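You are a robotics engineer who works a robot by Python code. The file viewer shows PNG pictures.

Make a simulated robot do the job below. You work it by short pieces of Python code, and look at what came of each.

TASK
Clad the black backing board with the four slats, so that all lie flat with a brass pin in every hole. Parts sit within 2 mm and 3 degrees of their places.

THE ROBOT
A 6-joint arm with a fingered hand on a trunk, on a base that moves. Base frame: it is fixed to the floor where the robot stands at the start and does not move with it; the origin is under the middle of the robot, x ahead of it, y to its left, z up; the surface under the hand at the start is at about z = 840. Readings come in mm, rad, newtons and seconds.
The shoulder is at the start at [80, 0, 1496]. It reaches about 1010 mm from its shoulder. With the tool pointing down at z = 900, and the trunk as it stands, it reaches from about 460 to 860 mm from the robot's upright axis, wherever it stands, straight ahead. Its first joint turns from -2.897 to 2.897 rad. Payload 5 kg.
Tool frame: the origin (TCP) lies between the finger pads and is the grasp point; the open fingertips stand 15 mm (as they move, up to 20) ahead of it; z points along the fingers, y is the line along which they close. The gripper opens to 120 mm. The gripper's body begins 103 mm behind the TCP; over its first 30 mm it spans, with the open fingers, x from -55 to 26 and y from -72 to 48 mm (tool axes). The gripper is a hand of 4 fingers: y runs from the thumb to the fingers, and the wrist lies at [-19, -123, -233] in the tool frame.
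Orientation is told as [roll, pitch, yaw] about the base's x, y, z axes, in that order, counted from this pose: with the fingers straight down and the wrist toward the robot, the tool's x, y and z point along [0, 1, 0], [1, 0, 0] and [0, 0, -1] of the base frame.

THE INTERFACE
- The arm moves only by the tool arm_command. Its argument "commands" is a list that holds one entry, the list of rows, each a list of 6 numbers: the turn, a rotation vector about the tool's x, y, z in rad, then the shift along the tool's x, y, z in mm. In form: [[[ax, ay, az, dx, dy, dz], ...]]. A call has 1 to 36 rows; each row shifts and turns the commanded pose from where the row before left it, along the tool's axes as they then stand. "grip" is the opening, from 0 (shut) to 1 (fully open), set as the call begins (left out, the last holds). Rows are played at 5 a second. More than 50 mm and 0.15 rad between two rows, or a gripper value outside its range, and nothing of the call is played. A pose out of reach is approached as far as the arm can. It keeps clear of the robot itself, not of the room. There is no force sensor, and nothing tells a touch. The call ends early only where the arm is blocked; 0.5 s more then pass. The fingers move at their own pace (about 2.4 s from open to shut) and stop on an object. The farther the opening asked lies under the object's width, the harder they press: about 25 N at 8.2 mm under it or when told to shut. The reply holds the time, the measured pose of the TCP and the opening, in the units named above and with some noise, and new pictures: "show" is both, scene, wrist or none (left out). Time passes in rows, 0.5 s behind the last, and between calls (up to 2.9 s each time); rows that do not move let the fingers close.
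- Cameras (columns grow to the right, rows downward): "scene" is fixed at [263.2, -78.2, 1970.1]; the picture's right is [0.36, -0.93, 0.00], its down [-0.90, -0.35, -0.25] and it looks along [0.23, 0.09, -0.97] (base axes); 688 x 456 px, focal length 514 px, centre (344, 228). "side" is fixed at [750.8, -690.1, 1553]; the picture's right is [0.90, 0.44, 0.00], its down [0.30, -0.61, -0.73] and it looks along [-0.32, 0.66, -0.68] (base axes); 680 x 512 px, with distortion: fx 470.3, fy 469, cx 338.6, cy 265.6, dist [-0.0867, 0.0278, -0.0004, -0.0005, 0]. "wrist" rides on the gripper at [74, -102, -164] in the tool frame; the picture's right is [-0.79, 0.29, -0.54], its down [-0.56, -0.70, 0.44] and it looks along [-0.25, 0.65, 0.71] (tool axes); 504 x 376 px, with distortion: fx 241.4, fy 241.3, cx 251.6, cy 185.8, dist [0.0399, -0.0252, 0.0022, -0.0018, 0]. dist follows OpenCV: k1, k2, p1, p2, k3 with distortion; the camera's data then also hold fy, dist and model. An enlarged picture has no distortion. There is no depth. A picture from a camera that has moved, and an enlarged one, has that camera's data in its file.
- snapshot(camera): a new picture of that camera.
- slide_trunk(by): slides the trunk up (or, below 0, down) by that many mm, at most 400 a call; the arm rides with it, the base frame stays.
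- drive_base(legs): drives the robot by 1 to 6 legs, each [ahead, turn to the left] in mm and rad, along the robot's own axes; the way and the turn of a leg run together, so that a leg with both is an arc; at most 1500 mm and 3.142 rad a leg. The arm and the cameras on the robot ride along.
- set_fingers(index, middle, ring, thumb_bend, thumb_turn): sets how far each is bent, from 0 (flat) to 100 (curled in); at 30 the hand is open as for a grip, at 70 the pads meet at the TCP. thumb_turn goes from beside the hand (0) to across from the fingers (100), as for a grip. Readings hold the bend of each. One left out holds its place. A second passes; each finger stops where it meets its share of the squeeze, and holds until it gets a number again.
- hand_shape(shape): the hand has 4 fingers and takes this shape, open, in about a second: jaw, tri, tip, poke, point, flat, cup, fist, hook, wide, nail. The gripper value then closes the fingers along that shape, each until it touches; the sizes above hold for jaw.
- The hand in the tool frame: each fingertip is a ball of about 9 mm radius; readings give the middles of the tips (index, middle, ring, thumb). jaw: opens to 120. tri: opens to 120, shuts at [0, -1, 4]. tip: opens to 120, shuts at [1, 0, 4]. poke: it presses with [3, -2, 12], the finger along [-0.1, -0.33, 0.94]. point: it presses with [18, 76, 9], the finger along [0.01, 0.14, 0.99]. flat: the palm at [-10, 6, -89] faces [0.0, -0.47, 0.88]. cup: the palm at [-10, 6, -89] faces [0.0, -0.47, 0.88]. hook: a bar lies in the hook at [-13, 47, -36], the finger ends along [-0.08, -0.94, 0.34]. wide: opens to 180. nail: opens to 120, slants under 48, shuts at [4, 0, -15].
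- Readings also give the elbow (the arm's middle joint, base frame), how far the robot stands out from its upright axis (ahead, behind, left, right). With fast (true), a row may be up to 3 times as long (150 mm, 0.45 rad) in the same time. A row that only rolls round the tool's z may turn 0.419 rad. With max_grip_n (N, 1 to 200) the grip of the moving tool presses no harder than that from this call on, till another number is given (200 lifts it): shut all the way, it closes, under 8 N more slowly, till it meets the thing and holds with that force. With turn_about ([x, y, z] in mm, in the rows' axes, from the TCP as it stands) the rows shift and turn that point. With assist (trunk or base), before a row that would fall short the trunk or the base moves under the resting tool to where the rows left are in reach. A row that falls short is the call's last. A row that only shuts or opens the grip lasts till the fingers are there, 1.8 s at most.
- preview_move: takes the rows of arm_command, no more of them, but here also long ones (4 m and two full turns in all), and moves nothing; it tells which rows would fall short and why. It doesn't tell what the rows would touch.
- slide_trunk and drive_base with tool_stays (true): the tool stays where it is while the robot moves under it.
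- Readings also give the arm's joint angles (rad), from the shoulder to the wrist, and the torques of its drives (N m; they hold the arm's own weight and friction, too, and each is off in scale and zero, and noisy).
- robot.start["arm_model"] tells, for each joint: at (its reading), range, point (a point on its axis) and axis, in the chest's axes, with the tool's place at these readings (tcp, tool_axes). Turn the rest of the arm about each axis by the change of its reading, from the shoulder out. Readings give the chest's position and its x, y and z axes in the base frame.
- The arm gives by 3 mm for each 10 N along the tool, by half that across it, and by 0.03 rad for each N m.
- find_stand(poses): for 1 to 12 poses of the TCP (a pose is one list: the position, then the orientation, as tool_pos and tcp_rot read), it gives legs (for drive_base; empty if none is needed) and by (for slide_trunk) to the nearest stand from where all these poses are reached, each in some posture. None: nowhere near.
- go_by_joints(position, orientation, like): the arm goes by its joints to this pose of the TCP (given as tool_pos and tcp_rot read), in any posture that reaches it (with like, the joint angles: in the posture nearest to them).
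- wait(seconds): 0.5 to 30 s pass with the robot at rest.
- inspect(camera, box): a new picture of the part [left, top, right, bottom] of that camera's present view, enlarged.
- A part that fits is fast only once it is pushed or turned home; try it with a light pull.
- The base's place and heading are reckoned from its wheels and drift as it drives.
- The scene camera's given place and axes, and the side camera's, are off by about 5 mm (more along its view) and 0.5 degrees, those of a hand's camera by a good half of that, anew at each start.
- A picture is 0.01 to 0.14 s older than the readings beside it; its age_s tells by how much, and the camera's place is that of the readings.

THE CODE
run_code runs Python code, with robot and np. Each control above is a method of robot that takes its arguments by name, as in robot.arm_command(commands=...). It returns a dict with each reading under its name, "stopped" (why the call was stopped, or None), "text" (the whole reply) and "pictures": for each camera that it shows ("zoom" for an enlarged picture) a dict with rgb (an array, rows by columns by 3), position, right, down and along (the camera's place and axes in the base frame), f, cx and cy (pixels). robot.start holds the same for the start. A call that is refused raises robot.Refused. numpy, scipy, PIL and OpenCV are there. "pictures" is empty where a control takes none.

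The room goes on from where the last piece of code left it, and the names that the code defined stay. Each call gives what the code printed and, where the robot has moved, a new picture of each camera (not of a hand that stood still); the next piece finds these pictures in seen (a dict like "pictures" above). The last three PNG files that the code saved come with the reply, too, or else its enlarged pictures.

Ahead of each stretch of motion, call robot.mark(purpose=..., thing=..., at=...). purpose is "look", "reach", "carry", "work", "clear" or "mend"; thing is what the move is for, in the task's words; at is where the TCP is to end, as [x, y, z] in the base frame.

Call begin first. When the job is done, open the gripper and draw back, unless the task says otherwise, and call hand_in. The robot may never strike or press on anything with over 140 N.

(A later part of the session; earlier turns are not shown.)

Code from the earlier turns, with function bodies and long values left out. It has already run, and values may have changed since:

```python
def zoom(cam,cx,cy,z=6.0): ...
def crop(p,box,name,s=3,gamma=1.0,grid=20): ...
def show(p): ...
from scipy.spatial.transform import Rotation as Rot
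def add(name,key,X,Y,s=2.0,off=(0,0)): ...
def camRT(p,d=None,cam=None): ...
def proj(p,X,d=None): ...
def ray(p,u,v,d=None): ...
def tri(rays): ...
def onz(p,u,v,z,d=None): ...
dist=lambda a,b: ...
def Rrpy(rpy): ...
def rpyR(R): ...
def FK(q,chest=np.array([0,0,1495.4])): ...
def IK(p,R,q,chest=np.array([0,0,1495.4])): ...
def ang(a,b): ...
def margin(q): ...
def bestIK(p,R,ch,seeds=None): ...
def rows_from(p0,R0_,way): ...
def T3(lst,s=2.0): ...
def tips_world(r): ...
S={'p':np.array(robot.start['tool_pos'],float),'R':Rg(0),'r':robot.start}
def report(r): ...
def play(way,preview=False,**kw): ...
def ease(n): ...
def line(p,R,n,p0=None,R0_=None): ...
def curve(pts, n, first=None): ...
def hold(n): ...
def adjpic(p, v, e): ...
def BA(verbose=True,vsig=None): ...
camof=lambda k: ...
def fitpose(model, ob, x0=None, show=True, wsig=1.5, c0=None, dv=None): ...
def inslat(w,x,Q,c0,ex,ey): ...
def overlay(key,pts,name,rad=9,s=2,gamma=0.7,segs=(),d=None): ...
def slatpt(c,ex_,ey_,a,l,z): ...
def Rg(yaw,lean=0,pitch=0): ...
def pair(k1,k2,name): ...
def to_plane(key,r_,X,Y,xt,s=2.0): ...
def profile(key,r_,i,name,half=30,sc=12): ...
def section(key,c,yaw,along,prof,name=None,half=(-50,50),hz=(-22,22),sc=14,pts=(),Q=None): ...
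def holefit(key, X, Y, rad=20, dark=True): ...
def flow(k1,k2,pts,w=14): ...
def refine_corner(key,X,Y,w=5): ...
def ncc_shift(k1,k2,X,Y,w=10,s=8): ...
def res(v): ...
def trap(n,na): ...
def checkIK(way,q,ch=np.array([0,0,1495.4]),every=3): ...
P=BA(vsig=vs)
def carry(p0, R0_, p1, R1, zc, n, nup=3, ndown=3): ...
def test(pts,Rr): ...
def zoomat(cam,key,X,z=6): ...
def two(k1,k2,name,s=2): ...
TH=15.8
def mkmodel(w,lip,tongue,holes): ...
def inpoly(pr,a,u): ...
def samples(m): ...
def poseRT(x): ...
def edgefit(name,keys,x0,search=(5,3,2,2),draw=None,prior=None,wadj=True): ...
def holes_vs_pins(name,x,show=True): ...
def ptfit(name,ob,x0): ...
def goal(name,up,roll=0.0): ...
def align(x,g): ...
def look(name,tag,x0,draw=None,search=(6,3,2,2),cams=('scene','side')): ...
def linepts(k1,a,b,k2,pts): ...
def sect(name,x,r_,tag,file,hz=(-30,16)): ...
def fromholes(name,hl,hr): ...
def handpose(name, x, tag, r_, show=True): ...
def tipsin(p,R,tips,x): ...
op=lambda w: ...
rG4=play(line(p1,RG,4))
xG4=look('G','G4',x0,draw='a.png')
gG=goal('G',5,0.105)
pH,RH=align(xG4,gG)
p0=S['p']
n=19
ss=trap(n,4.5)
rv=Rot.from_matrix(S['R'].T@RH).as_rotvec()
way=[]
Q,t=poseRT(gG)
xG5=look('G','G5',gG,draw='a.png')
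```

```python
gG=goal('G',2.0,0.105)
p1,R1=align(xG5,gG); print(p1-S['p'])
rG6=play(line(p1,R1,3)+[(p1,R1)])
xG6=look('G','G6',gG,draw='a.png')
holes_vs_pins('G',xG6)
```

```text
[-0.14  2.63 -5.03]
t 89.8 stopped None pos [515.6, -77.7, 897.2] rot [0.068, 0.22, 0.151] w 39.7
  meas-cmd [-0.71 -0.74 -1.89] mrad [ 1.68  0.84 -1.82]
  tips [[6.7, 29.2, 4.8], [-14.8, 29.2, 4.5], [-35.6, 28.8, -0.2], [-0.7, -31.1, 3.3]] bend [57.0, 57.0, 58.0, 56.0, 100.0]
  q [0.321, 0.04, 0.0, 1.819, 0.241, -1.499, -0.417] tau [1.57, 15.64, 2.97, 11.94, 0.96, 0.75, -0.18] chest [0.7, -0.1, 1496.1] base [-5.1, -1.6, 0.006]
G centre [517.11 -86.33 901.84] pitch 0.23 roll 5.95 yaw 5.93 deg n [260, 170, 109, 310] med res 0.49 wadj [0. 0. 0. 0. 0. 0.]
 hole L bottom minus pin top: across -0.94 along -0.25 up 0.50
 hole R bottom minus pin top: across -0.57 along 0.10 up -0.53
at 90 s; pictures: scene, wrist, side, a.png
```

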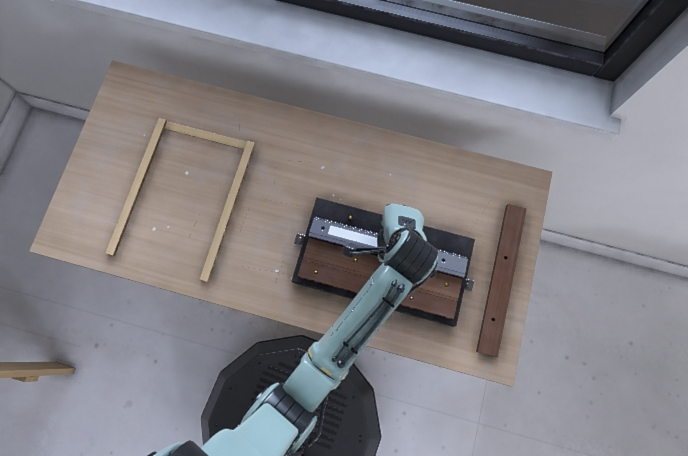

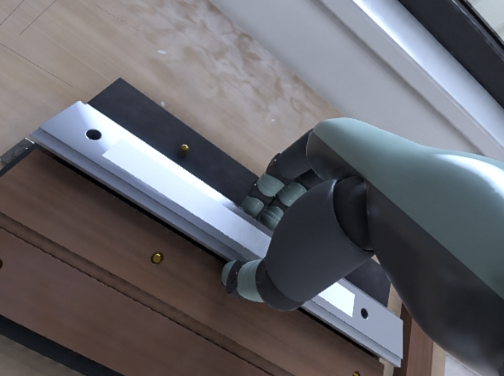

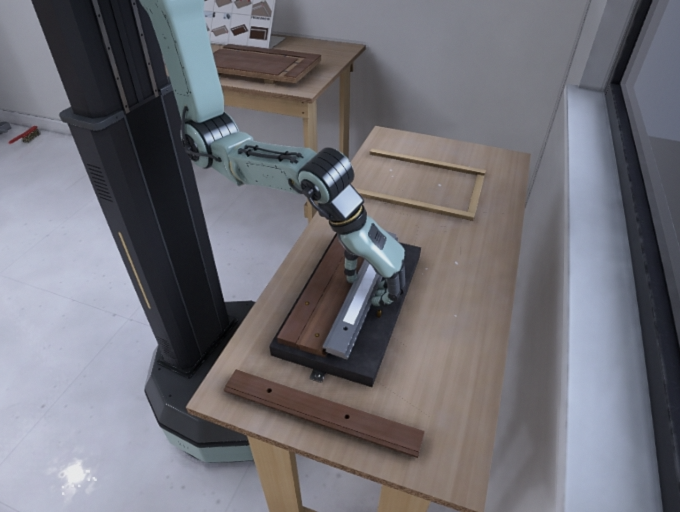

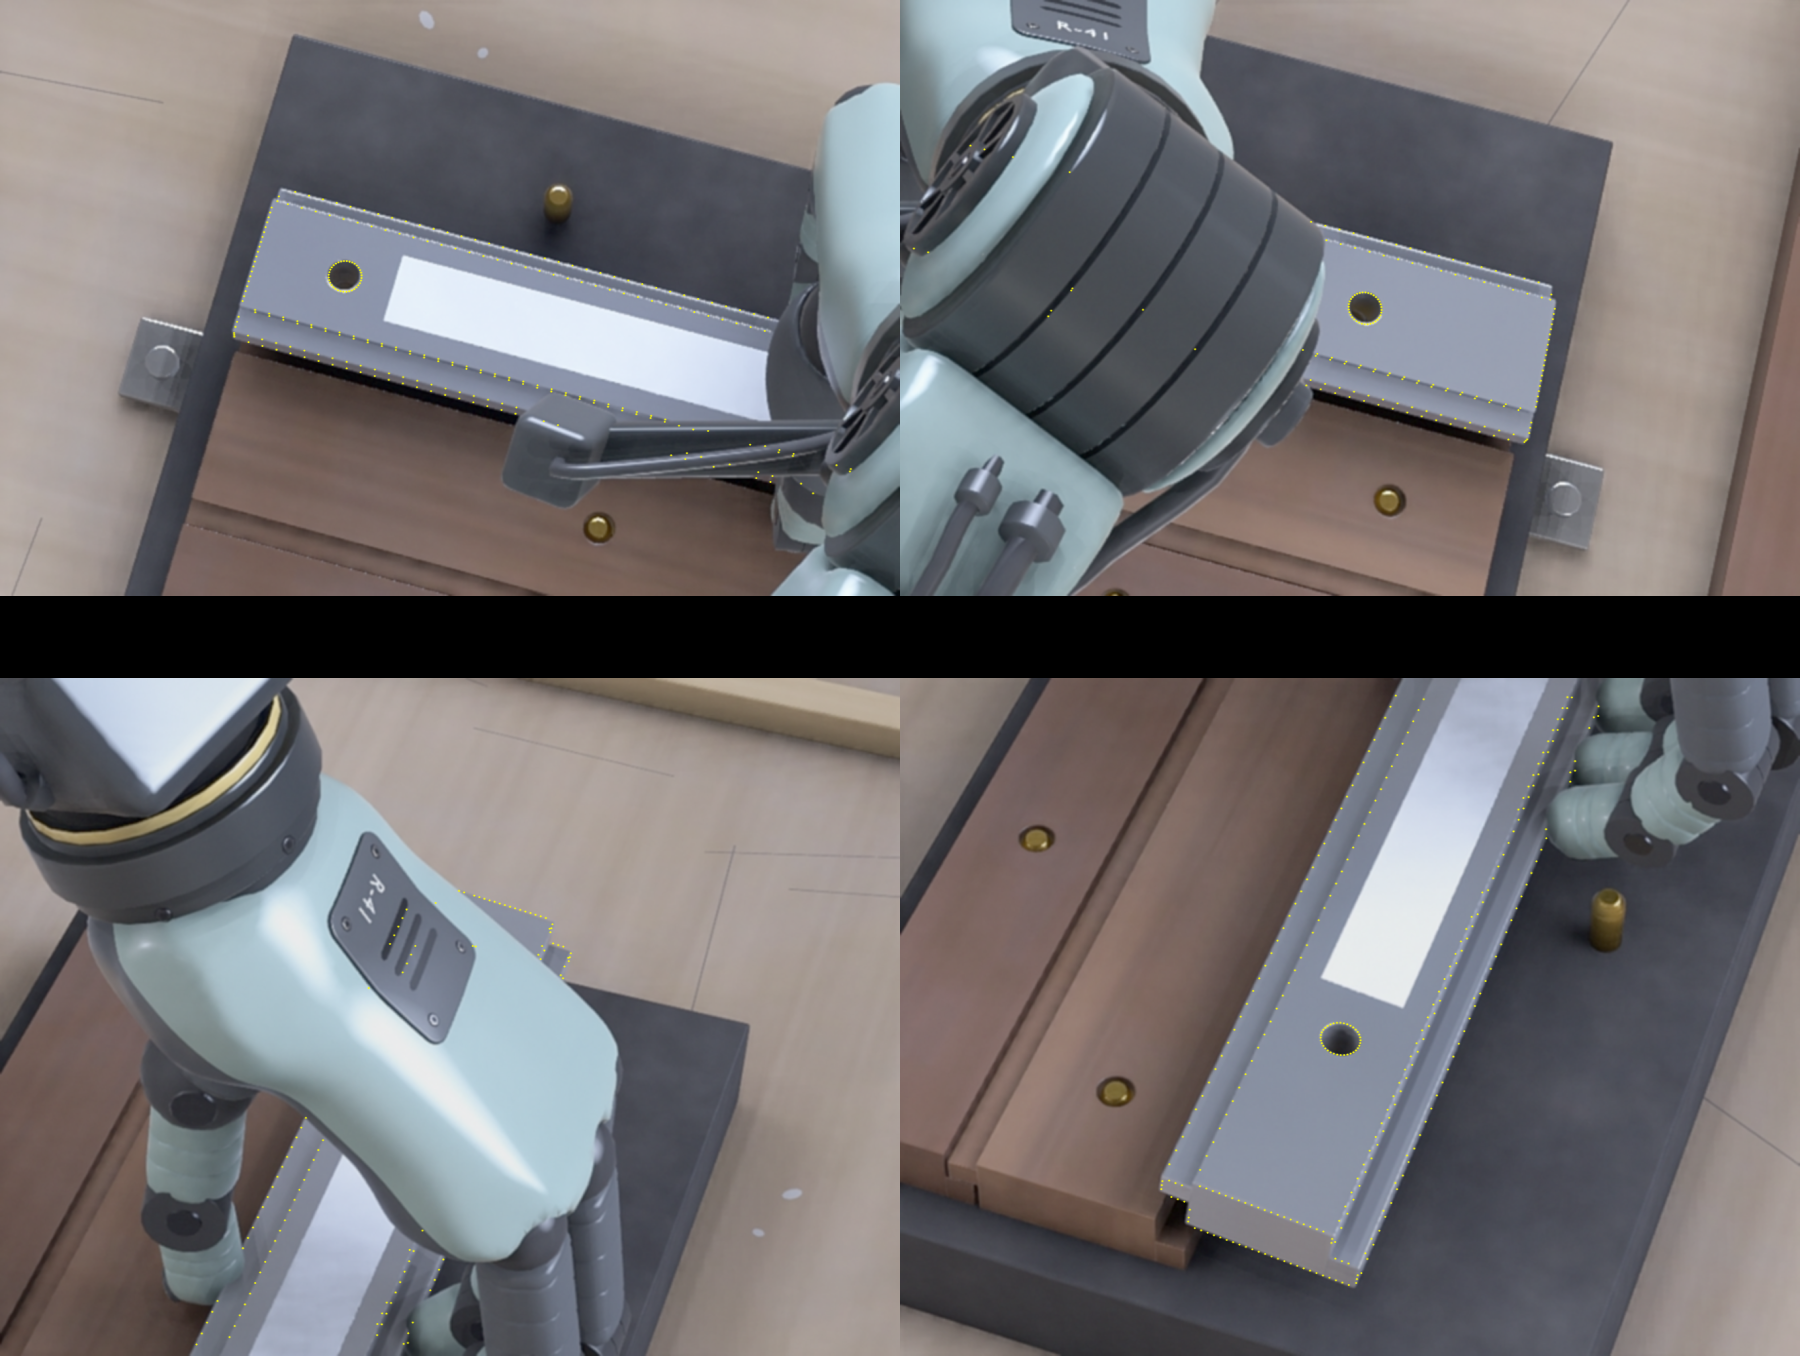

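```python
gG=goal('G',-3.2,0.105)
p1,R1=align(xG6,gG); print(p1-S['p'])
rG7=play(line(p1,R1,2)+[(p1,R1)])
xG7=look('G','G7',gG,draw='a.png')
holes_vs_pins('G',xG7); print(tips_world(rG7))
```

```text
[ 0.75  0.2  -3.18]
t 90.5 stopped None pos [516.3, -77.2, 895.9] rot [0.058, 0.226, 0.151] w 39.7
  meas-cmd [-0.76 -0.44 -0.01] mrad [-4.69  4.63  1.76]
  tips [[6.7, 29.2, 4.8], [-14.8, 29.2, 4.5], [-35.6, 28.8, -0.2], [-0.7, -31.1, 3.3]] bend [57.0, 57.0, 58.0, 56.0, 100.0]
  q [0.309, 0.042, 0.0, 1.812, 0.225, -1.494, -0.41] tau [1.42, 17.06, 3.36, 12.0, 1.09, 0.54, -0.06] chest [0.6, -0.2, 1496.1] base [-5.1, -1.6, 0.006]
G centre [518.11 -85.97 900.24] pitch 0.48 roll 6.40 yaw 5.94 deg n [265, 170, 83, 278] med res 0.39 wadj [0. 0. 0. 0. 0. 0.]
 hole L bottom minus pin top: across -0.06 along 0.08 up -0.48
 hole R bottom minus pin top: across 0.38 along 0.43 up -2.63
[[ 542.41  -66.18  885.07]
 [ 545.43  -87.45  884.14]
 [ 548.98 -108.19  887.63]
 [ 485.67  -82.37  899.62]]
at 91 s; pictures: scene, wrist, side, a.png
```

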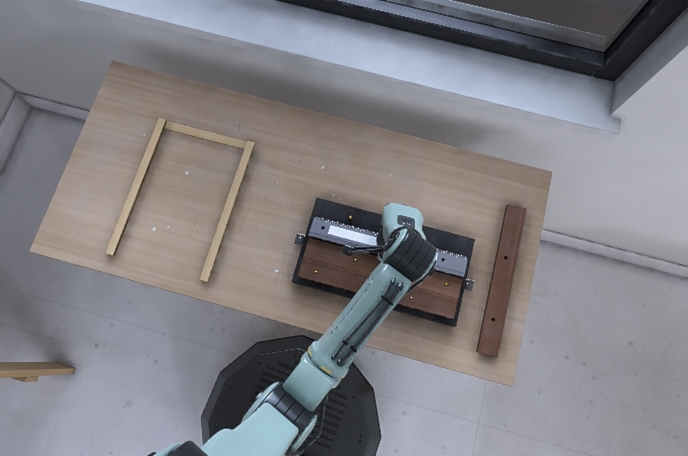

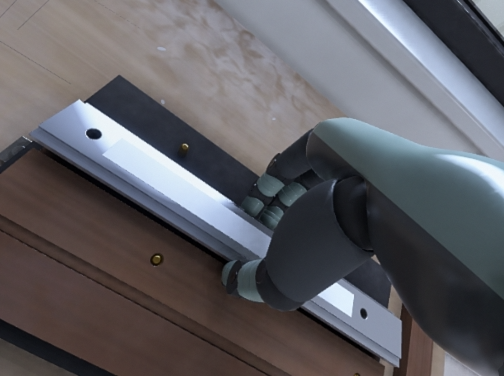

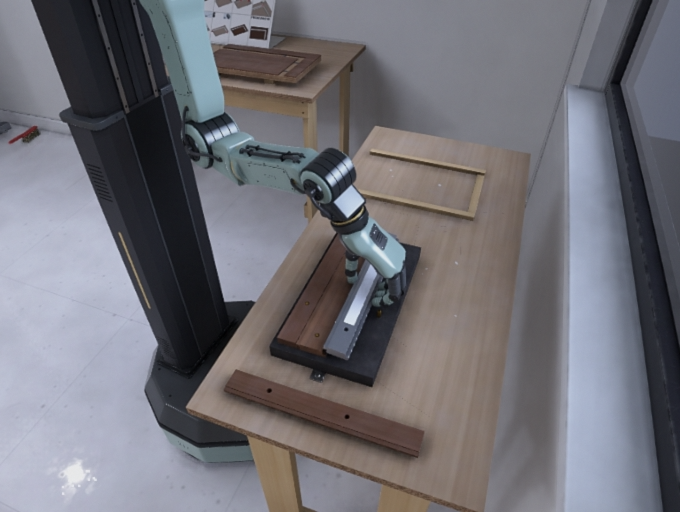

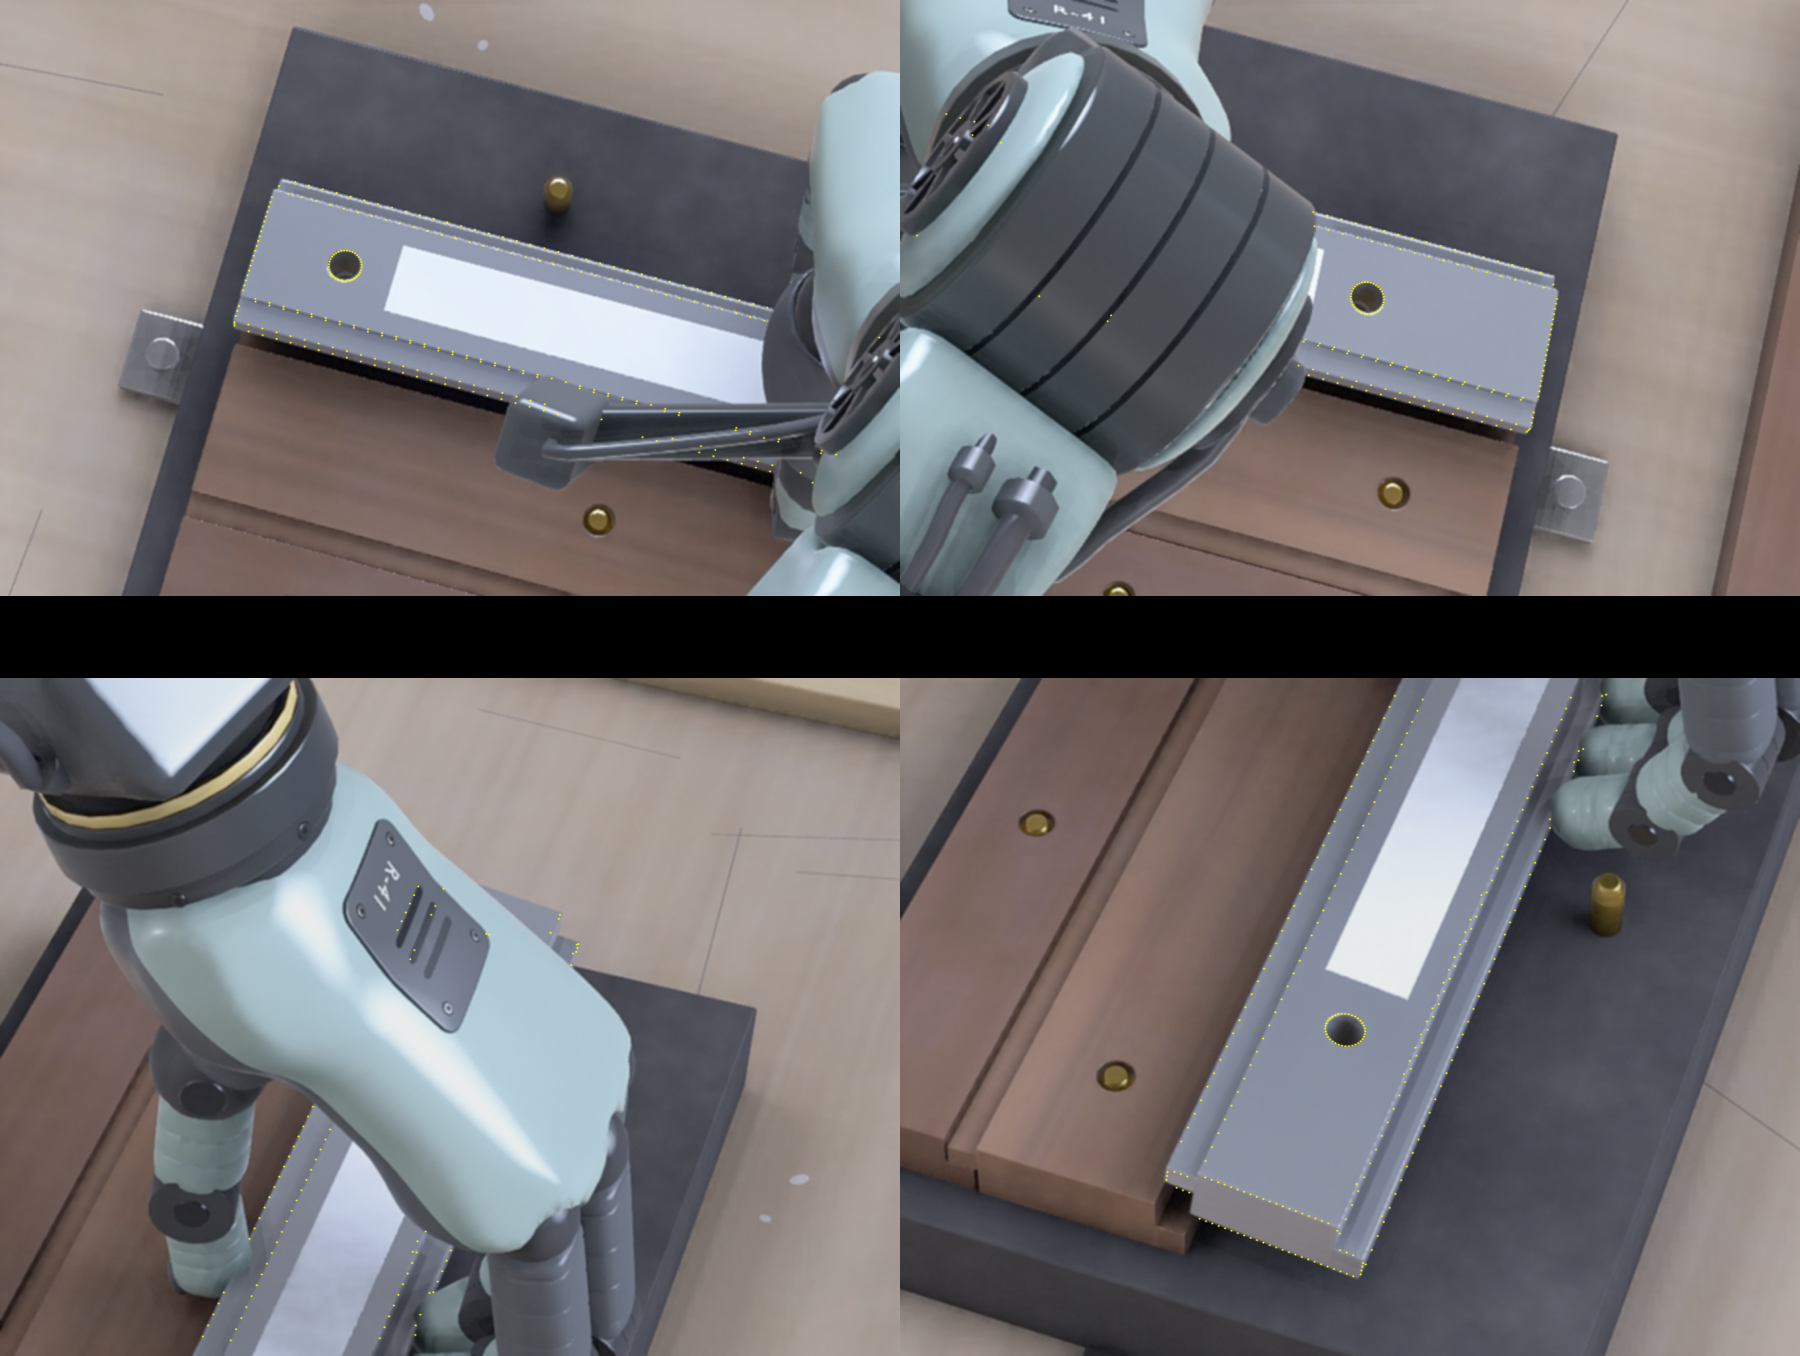

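```python
gG=goal('G',-3.5,0.112)
p1,R1=align(xG7,gG); print(p1-S['p'])
rG8=play(line(p1,R1,2)+[(p1,R1)])
xG8=look('G','G8',gG,draw='a.png')
holes_vs_pins('G',xG8); print(tips_world(rG8))
```

```text
[-0.14 -0.18 -1.92]
t 91.2 stopped None pos [517.9, -76.6, 894.5] rot [0.05, 0.226, 0.149] w 39.7
  meas-cmd [0.99 0.34 0.5 ] mrad [-4.11  4.01  3.17]
  tips [[6.7, 29.2, 4.8], [-14.8, 29.2, 4.5], [-35.6, 28.8, -0.2], [-0.7, -31.1, 3.3]] bend [57.0, 57.0, 58.0, 56.0, 100.0]
  q [0.307, 0.04, 0.0, 1.813, 0.218, -1.489, -0.41] tau [1.04, 15.02, 3.19, 12.72, 0.87, 0.73, -0.18] chest [0.5, -0.0, 1496.1] base [-5.1, -1.6, 0.006]
G centre [518.21 -86.05 899.56] pitch -0.04 roll 6.39 yaw 5.98 deg n [261, 171, 86, 285] med res 0.41 wadj [0. 0. 0. 0. 0. 0.]
 hole L bottom minus pin top: across -0.07 along -0.15 up -2.46
 hole R bottom minus pin top: across 0.54 along 0.19 up -2.22
[[ 544.03  -65.67  883.61]
 [ 547.04  -86.94  882.86]
 [ 550.59 -107.66  886.51]
 [ 487.27  -81.74  898.22]]
at 91 s; pictures: scene, wrist, side, a.png
```

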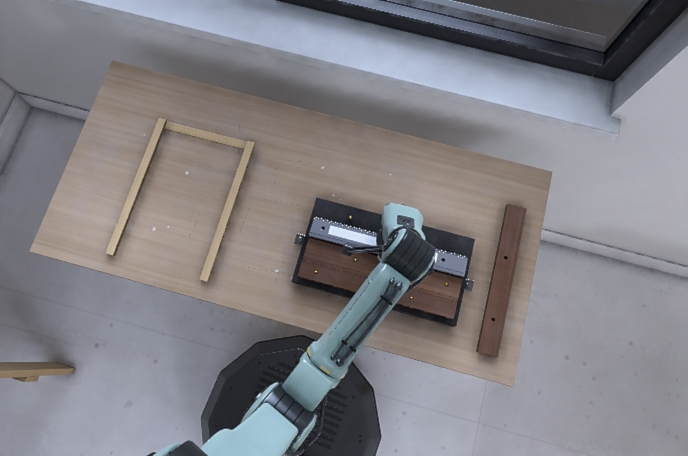

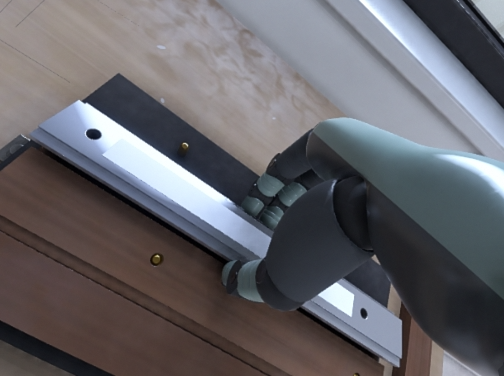

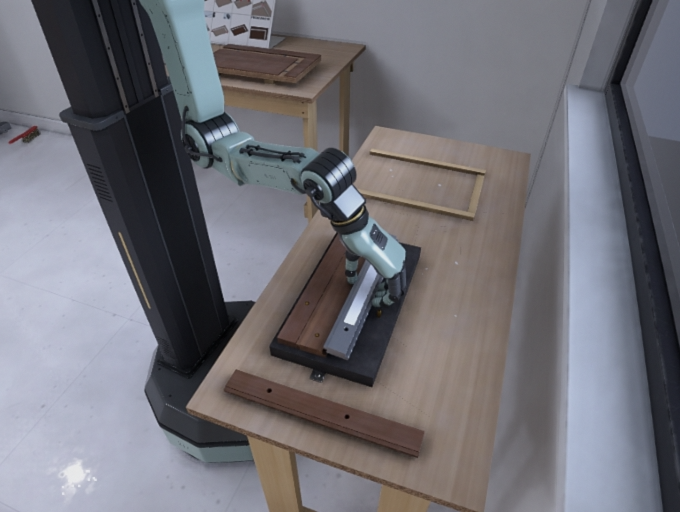

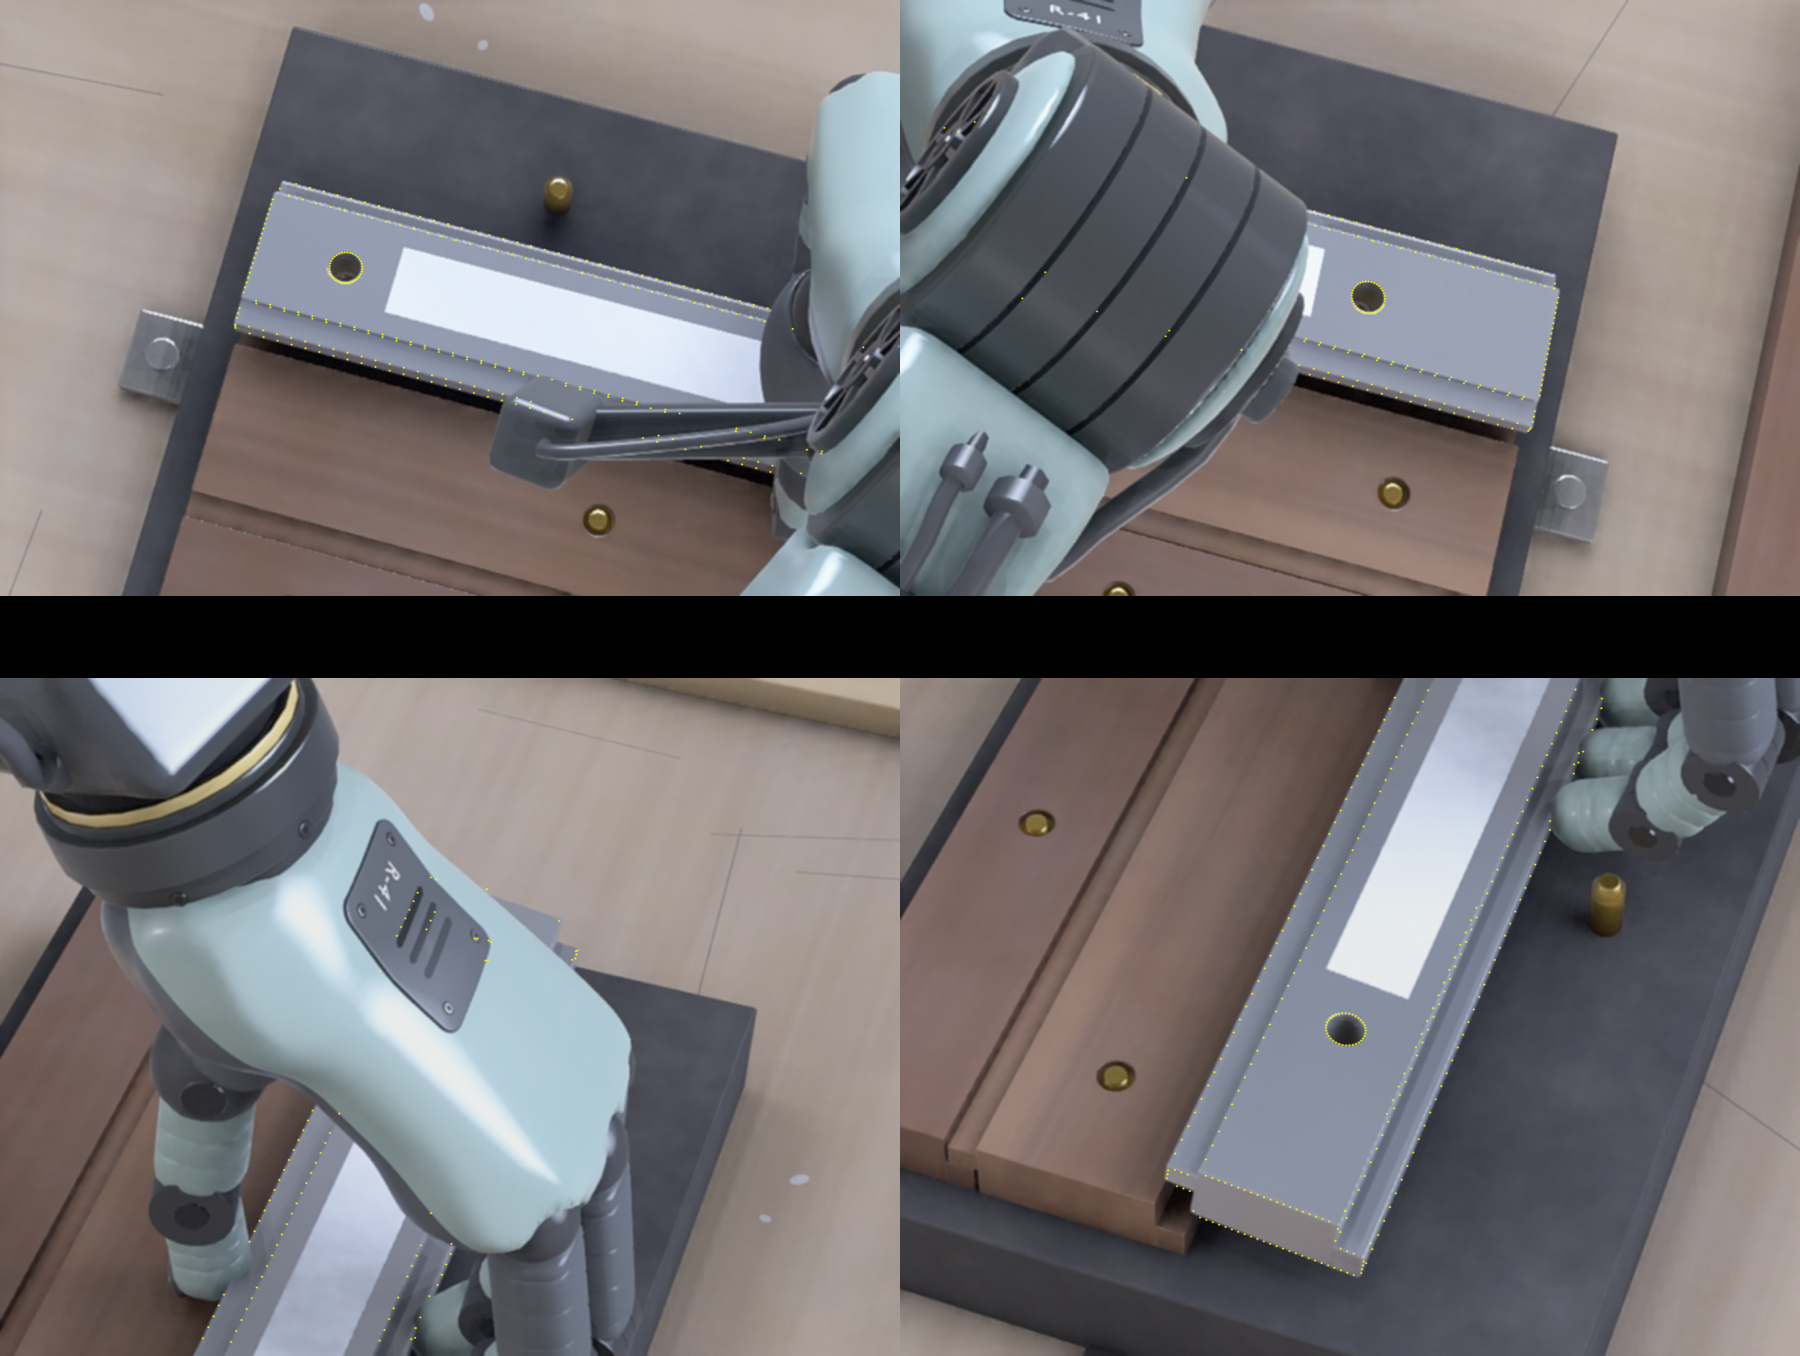

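```python
pU=S['p']+[0,0,24]
robot.mark(purpose='clear',thing='third slat (grey, with the white strip)',at=[float(v) for v in np.round(pU,0)])
rG9=play(hold(3)+line(pU,S['R'],3),grip=0.49)
xG9=look('G','G9',goal('G',-15.9,0),draw='a.png')
holes_vs_pins('G',xG9)
```

```text
t 93.8 stopped None pos [515.6, -76.6, 917.7] rot [0.05, 0.224, 0.151] w 56.4
  meas-cmd [-1.31  0.34 -0.3 ] mrad [-3.81  2.02  5.17]
  tips [[6.0, 38.2, 4.4], [-14.8, 39.4, 6.0], [-36.1, 39.3, -0.2], [-0.8, -38.6, 3.5]] bend [51.0, 50.0, 51.0, 52.0, 100.0]
  q [0.307, 0.047, 0.0, 1.871, 0.218, -1.55, -0.398] tau [1.66, 15.94, 3.34, 11.65, 0.94, 0.42, -0.13] chest [0.5, -0.1, 1496.1] base [-5.1, -1.6, 0.006]
G centre [516.52 -86.14 886.81] pitch 0.27 roll -0.64 yaw 5.89 deg n [264, 154, 127, 356] med res 0.38 wadj [0. 0. 0. 0. 0. 0.]
 hole L bottom minus pin top: across 0.40 along 0.02 up -14.52
 hole R bottom minus pin top: across 0.60 along 0.37 up -15.74
at 94 s; pictures: scene, wrist, side, a.png
```

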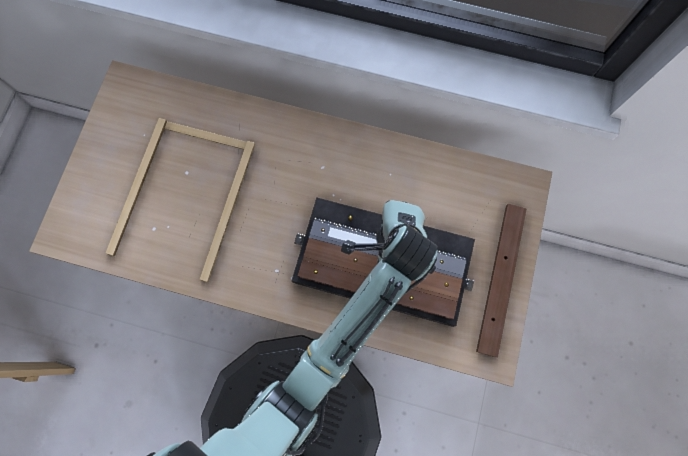

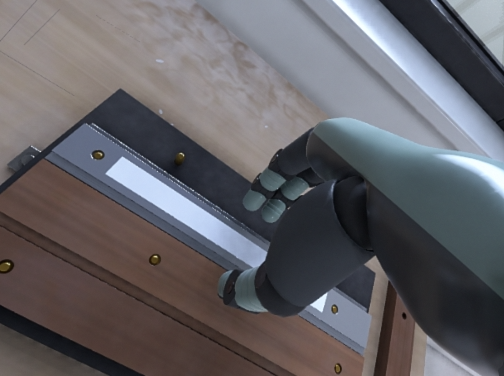

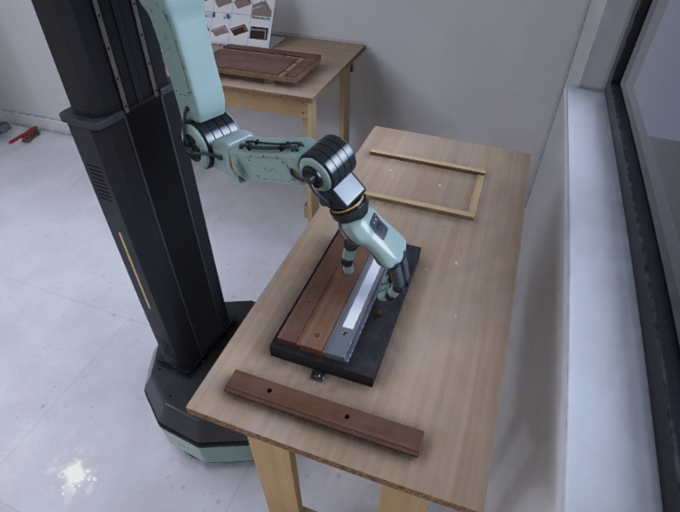

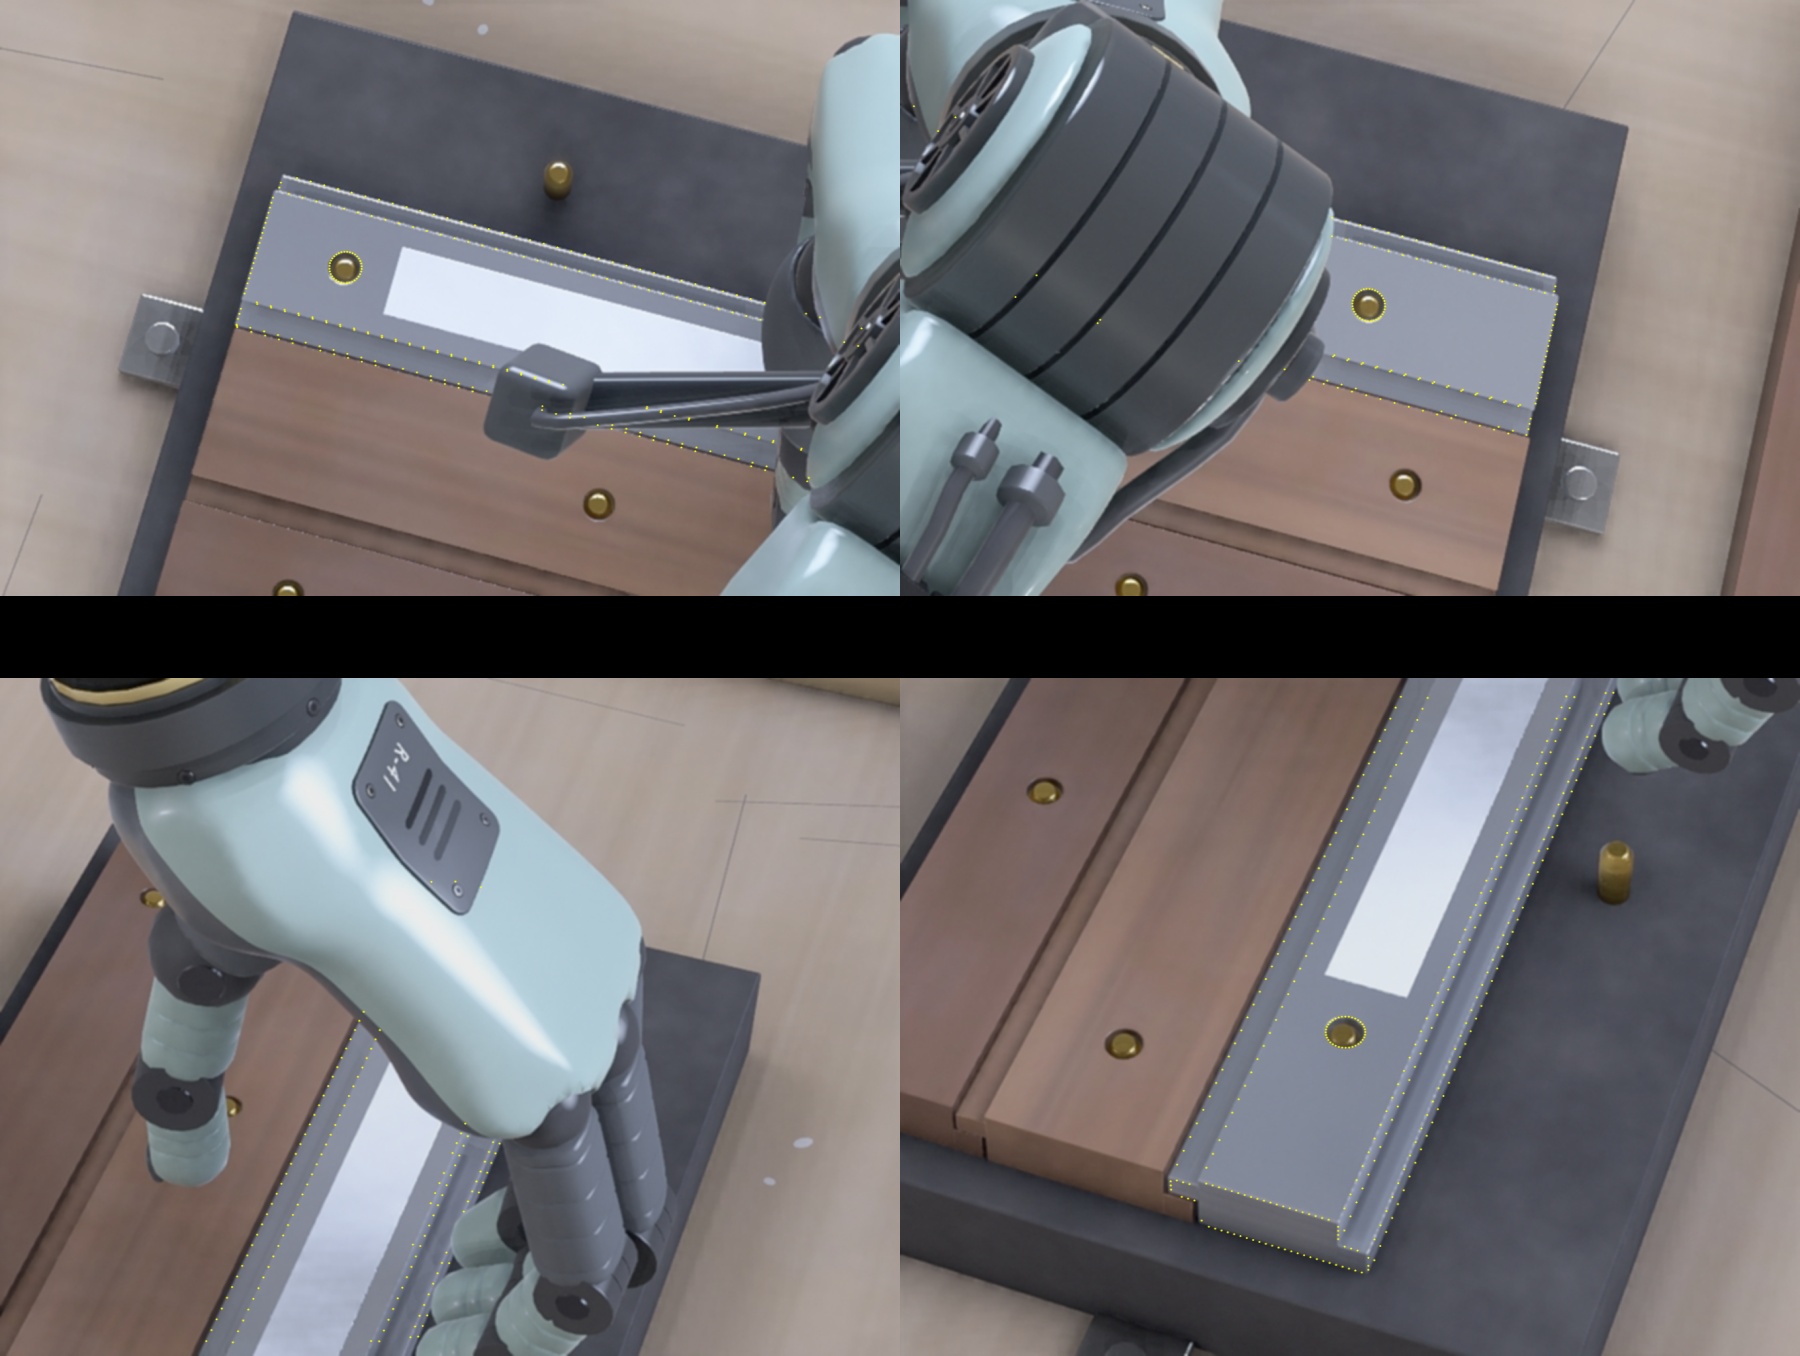

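```python
for j in robot.start['arm_model']['joints'] if isinstance(robot.start['arm_model'],dict) and 'joints' in robot.start['arm_model'] else [robot.start['arm_model']]: print(j)
xD0=fromholes('D',P['D_h2'],P['D_h1']); print(xD0)
xD0b=fromholes('D',P['D_h1'],P['D_h2']); print(xD0b)
xD1=look('D','D1',xD0,draw='a.png')
```

```text
{'at': [-0.85294, 0.57037, 0.0, 1.61356, -0.47438, -1.7078, 0.67335], 'range': [[-2.86234, 2.86234], [-1.15192, 2.16421], [0.0, 0.0], [0.03491, 2.56563], [-2.86234, 2.86234], [-2.00713, 2.00713], [-3.00197, 3.00197]], 'point': [[79.9, -0.2, 105.1], [79.9, -0.2, 0.1], [123.3, 49.5, -102.7], [245.9, 189.9, -321.6], [319.1, 273.7, -290.7], [443.4, 416.1, -157.7], [485.5, 416.1, -213.6]], 'axis': [[0.0001, 0.0001, -1.0], [0.7532, -0.6578, 0.0], [0.0, 0.0, 0.0], [0.7532, -0.6578, 0.0], [0.5379, 0.6159, 0.5756], [0.4971, -0.7832, 0.3736], [0.601, 0.0003, -0.7992]], 'slides': [False, False, False, False, False, False, False], 'tcp': [566.1, 435.7, -390.8], 'tool_axes': [[0.0018, 1.0, 0.0017], [1.0, -0.0018, -0.001], [-0.001, 0.0017, -1.0]]}
[ 551.29 -342.62  855.98    0.     -0.     -4.61]
[ 501.54 -347.64  855.96    0.      0.     -1.47]
D centre [ 551.15 -342.63  856.05] pitch -0.01 roll -0.38 yaw -264.21 deg n [218, 200, 220, 205] med res 0.13 wadj [0. 0. 0. 0. 0. 0.]
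at 94 s; pictures: a.png
```

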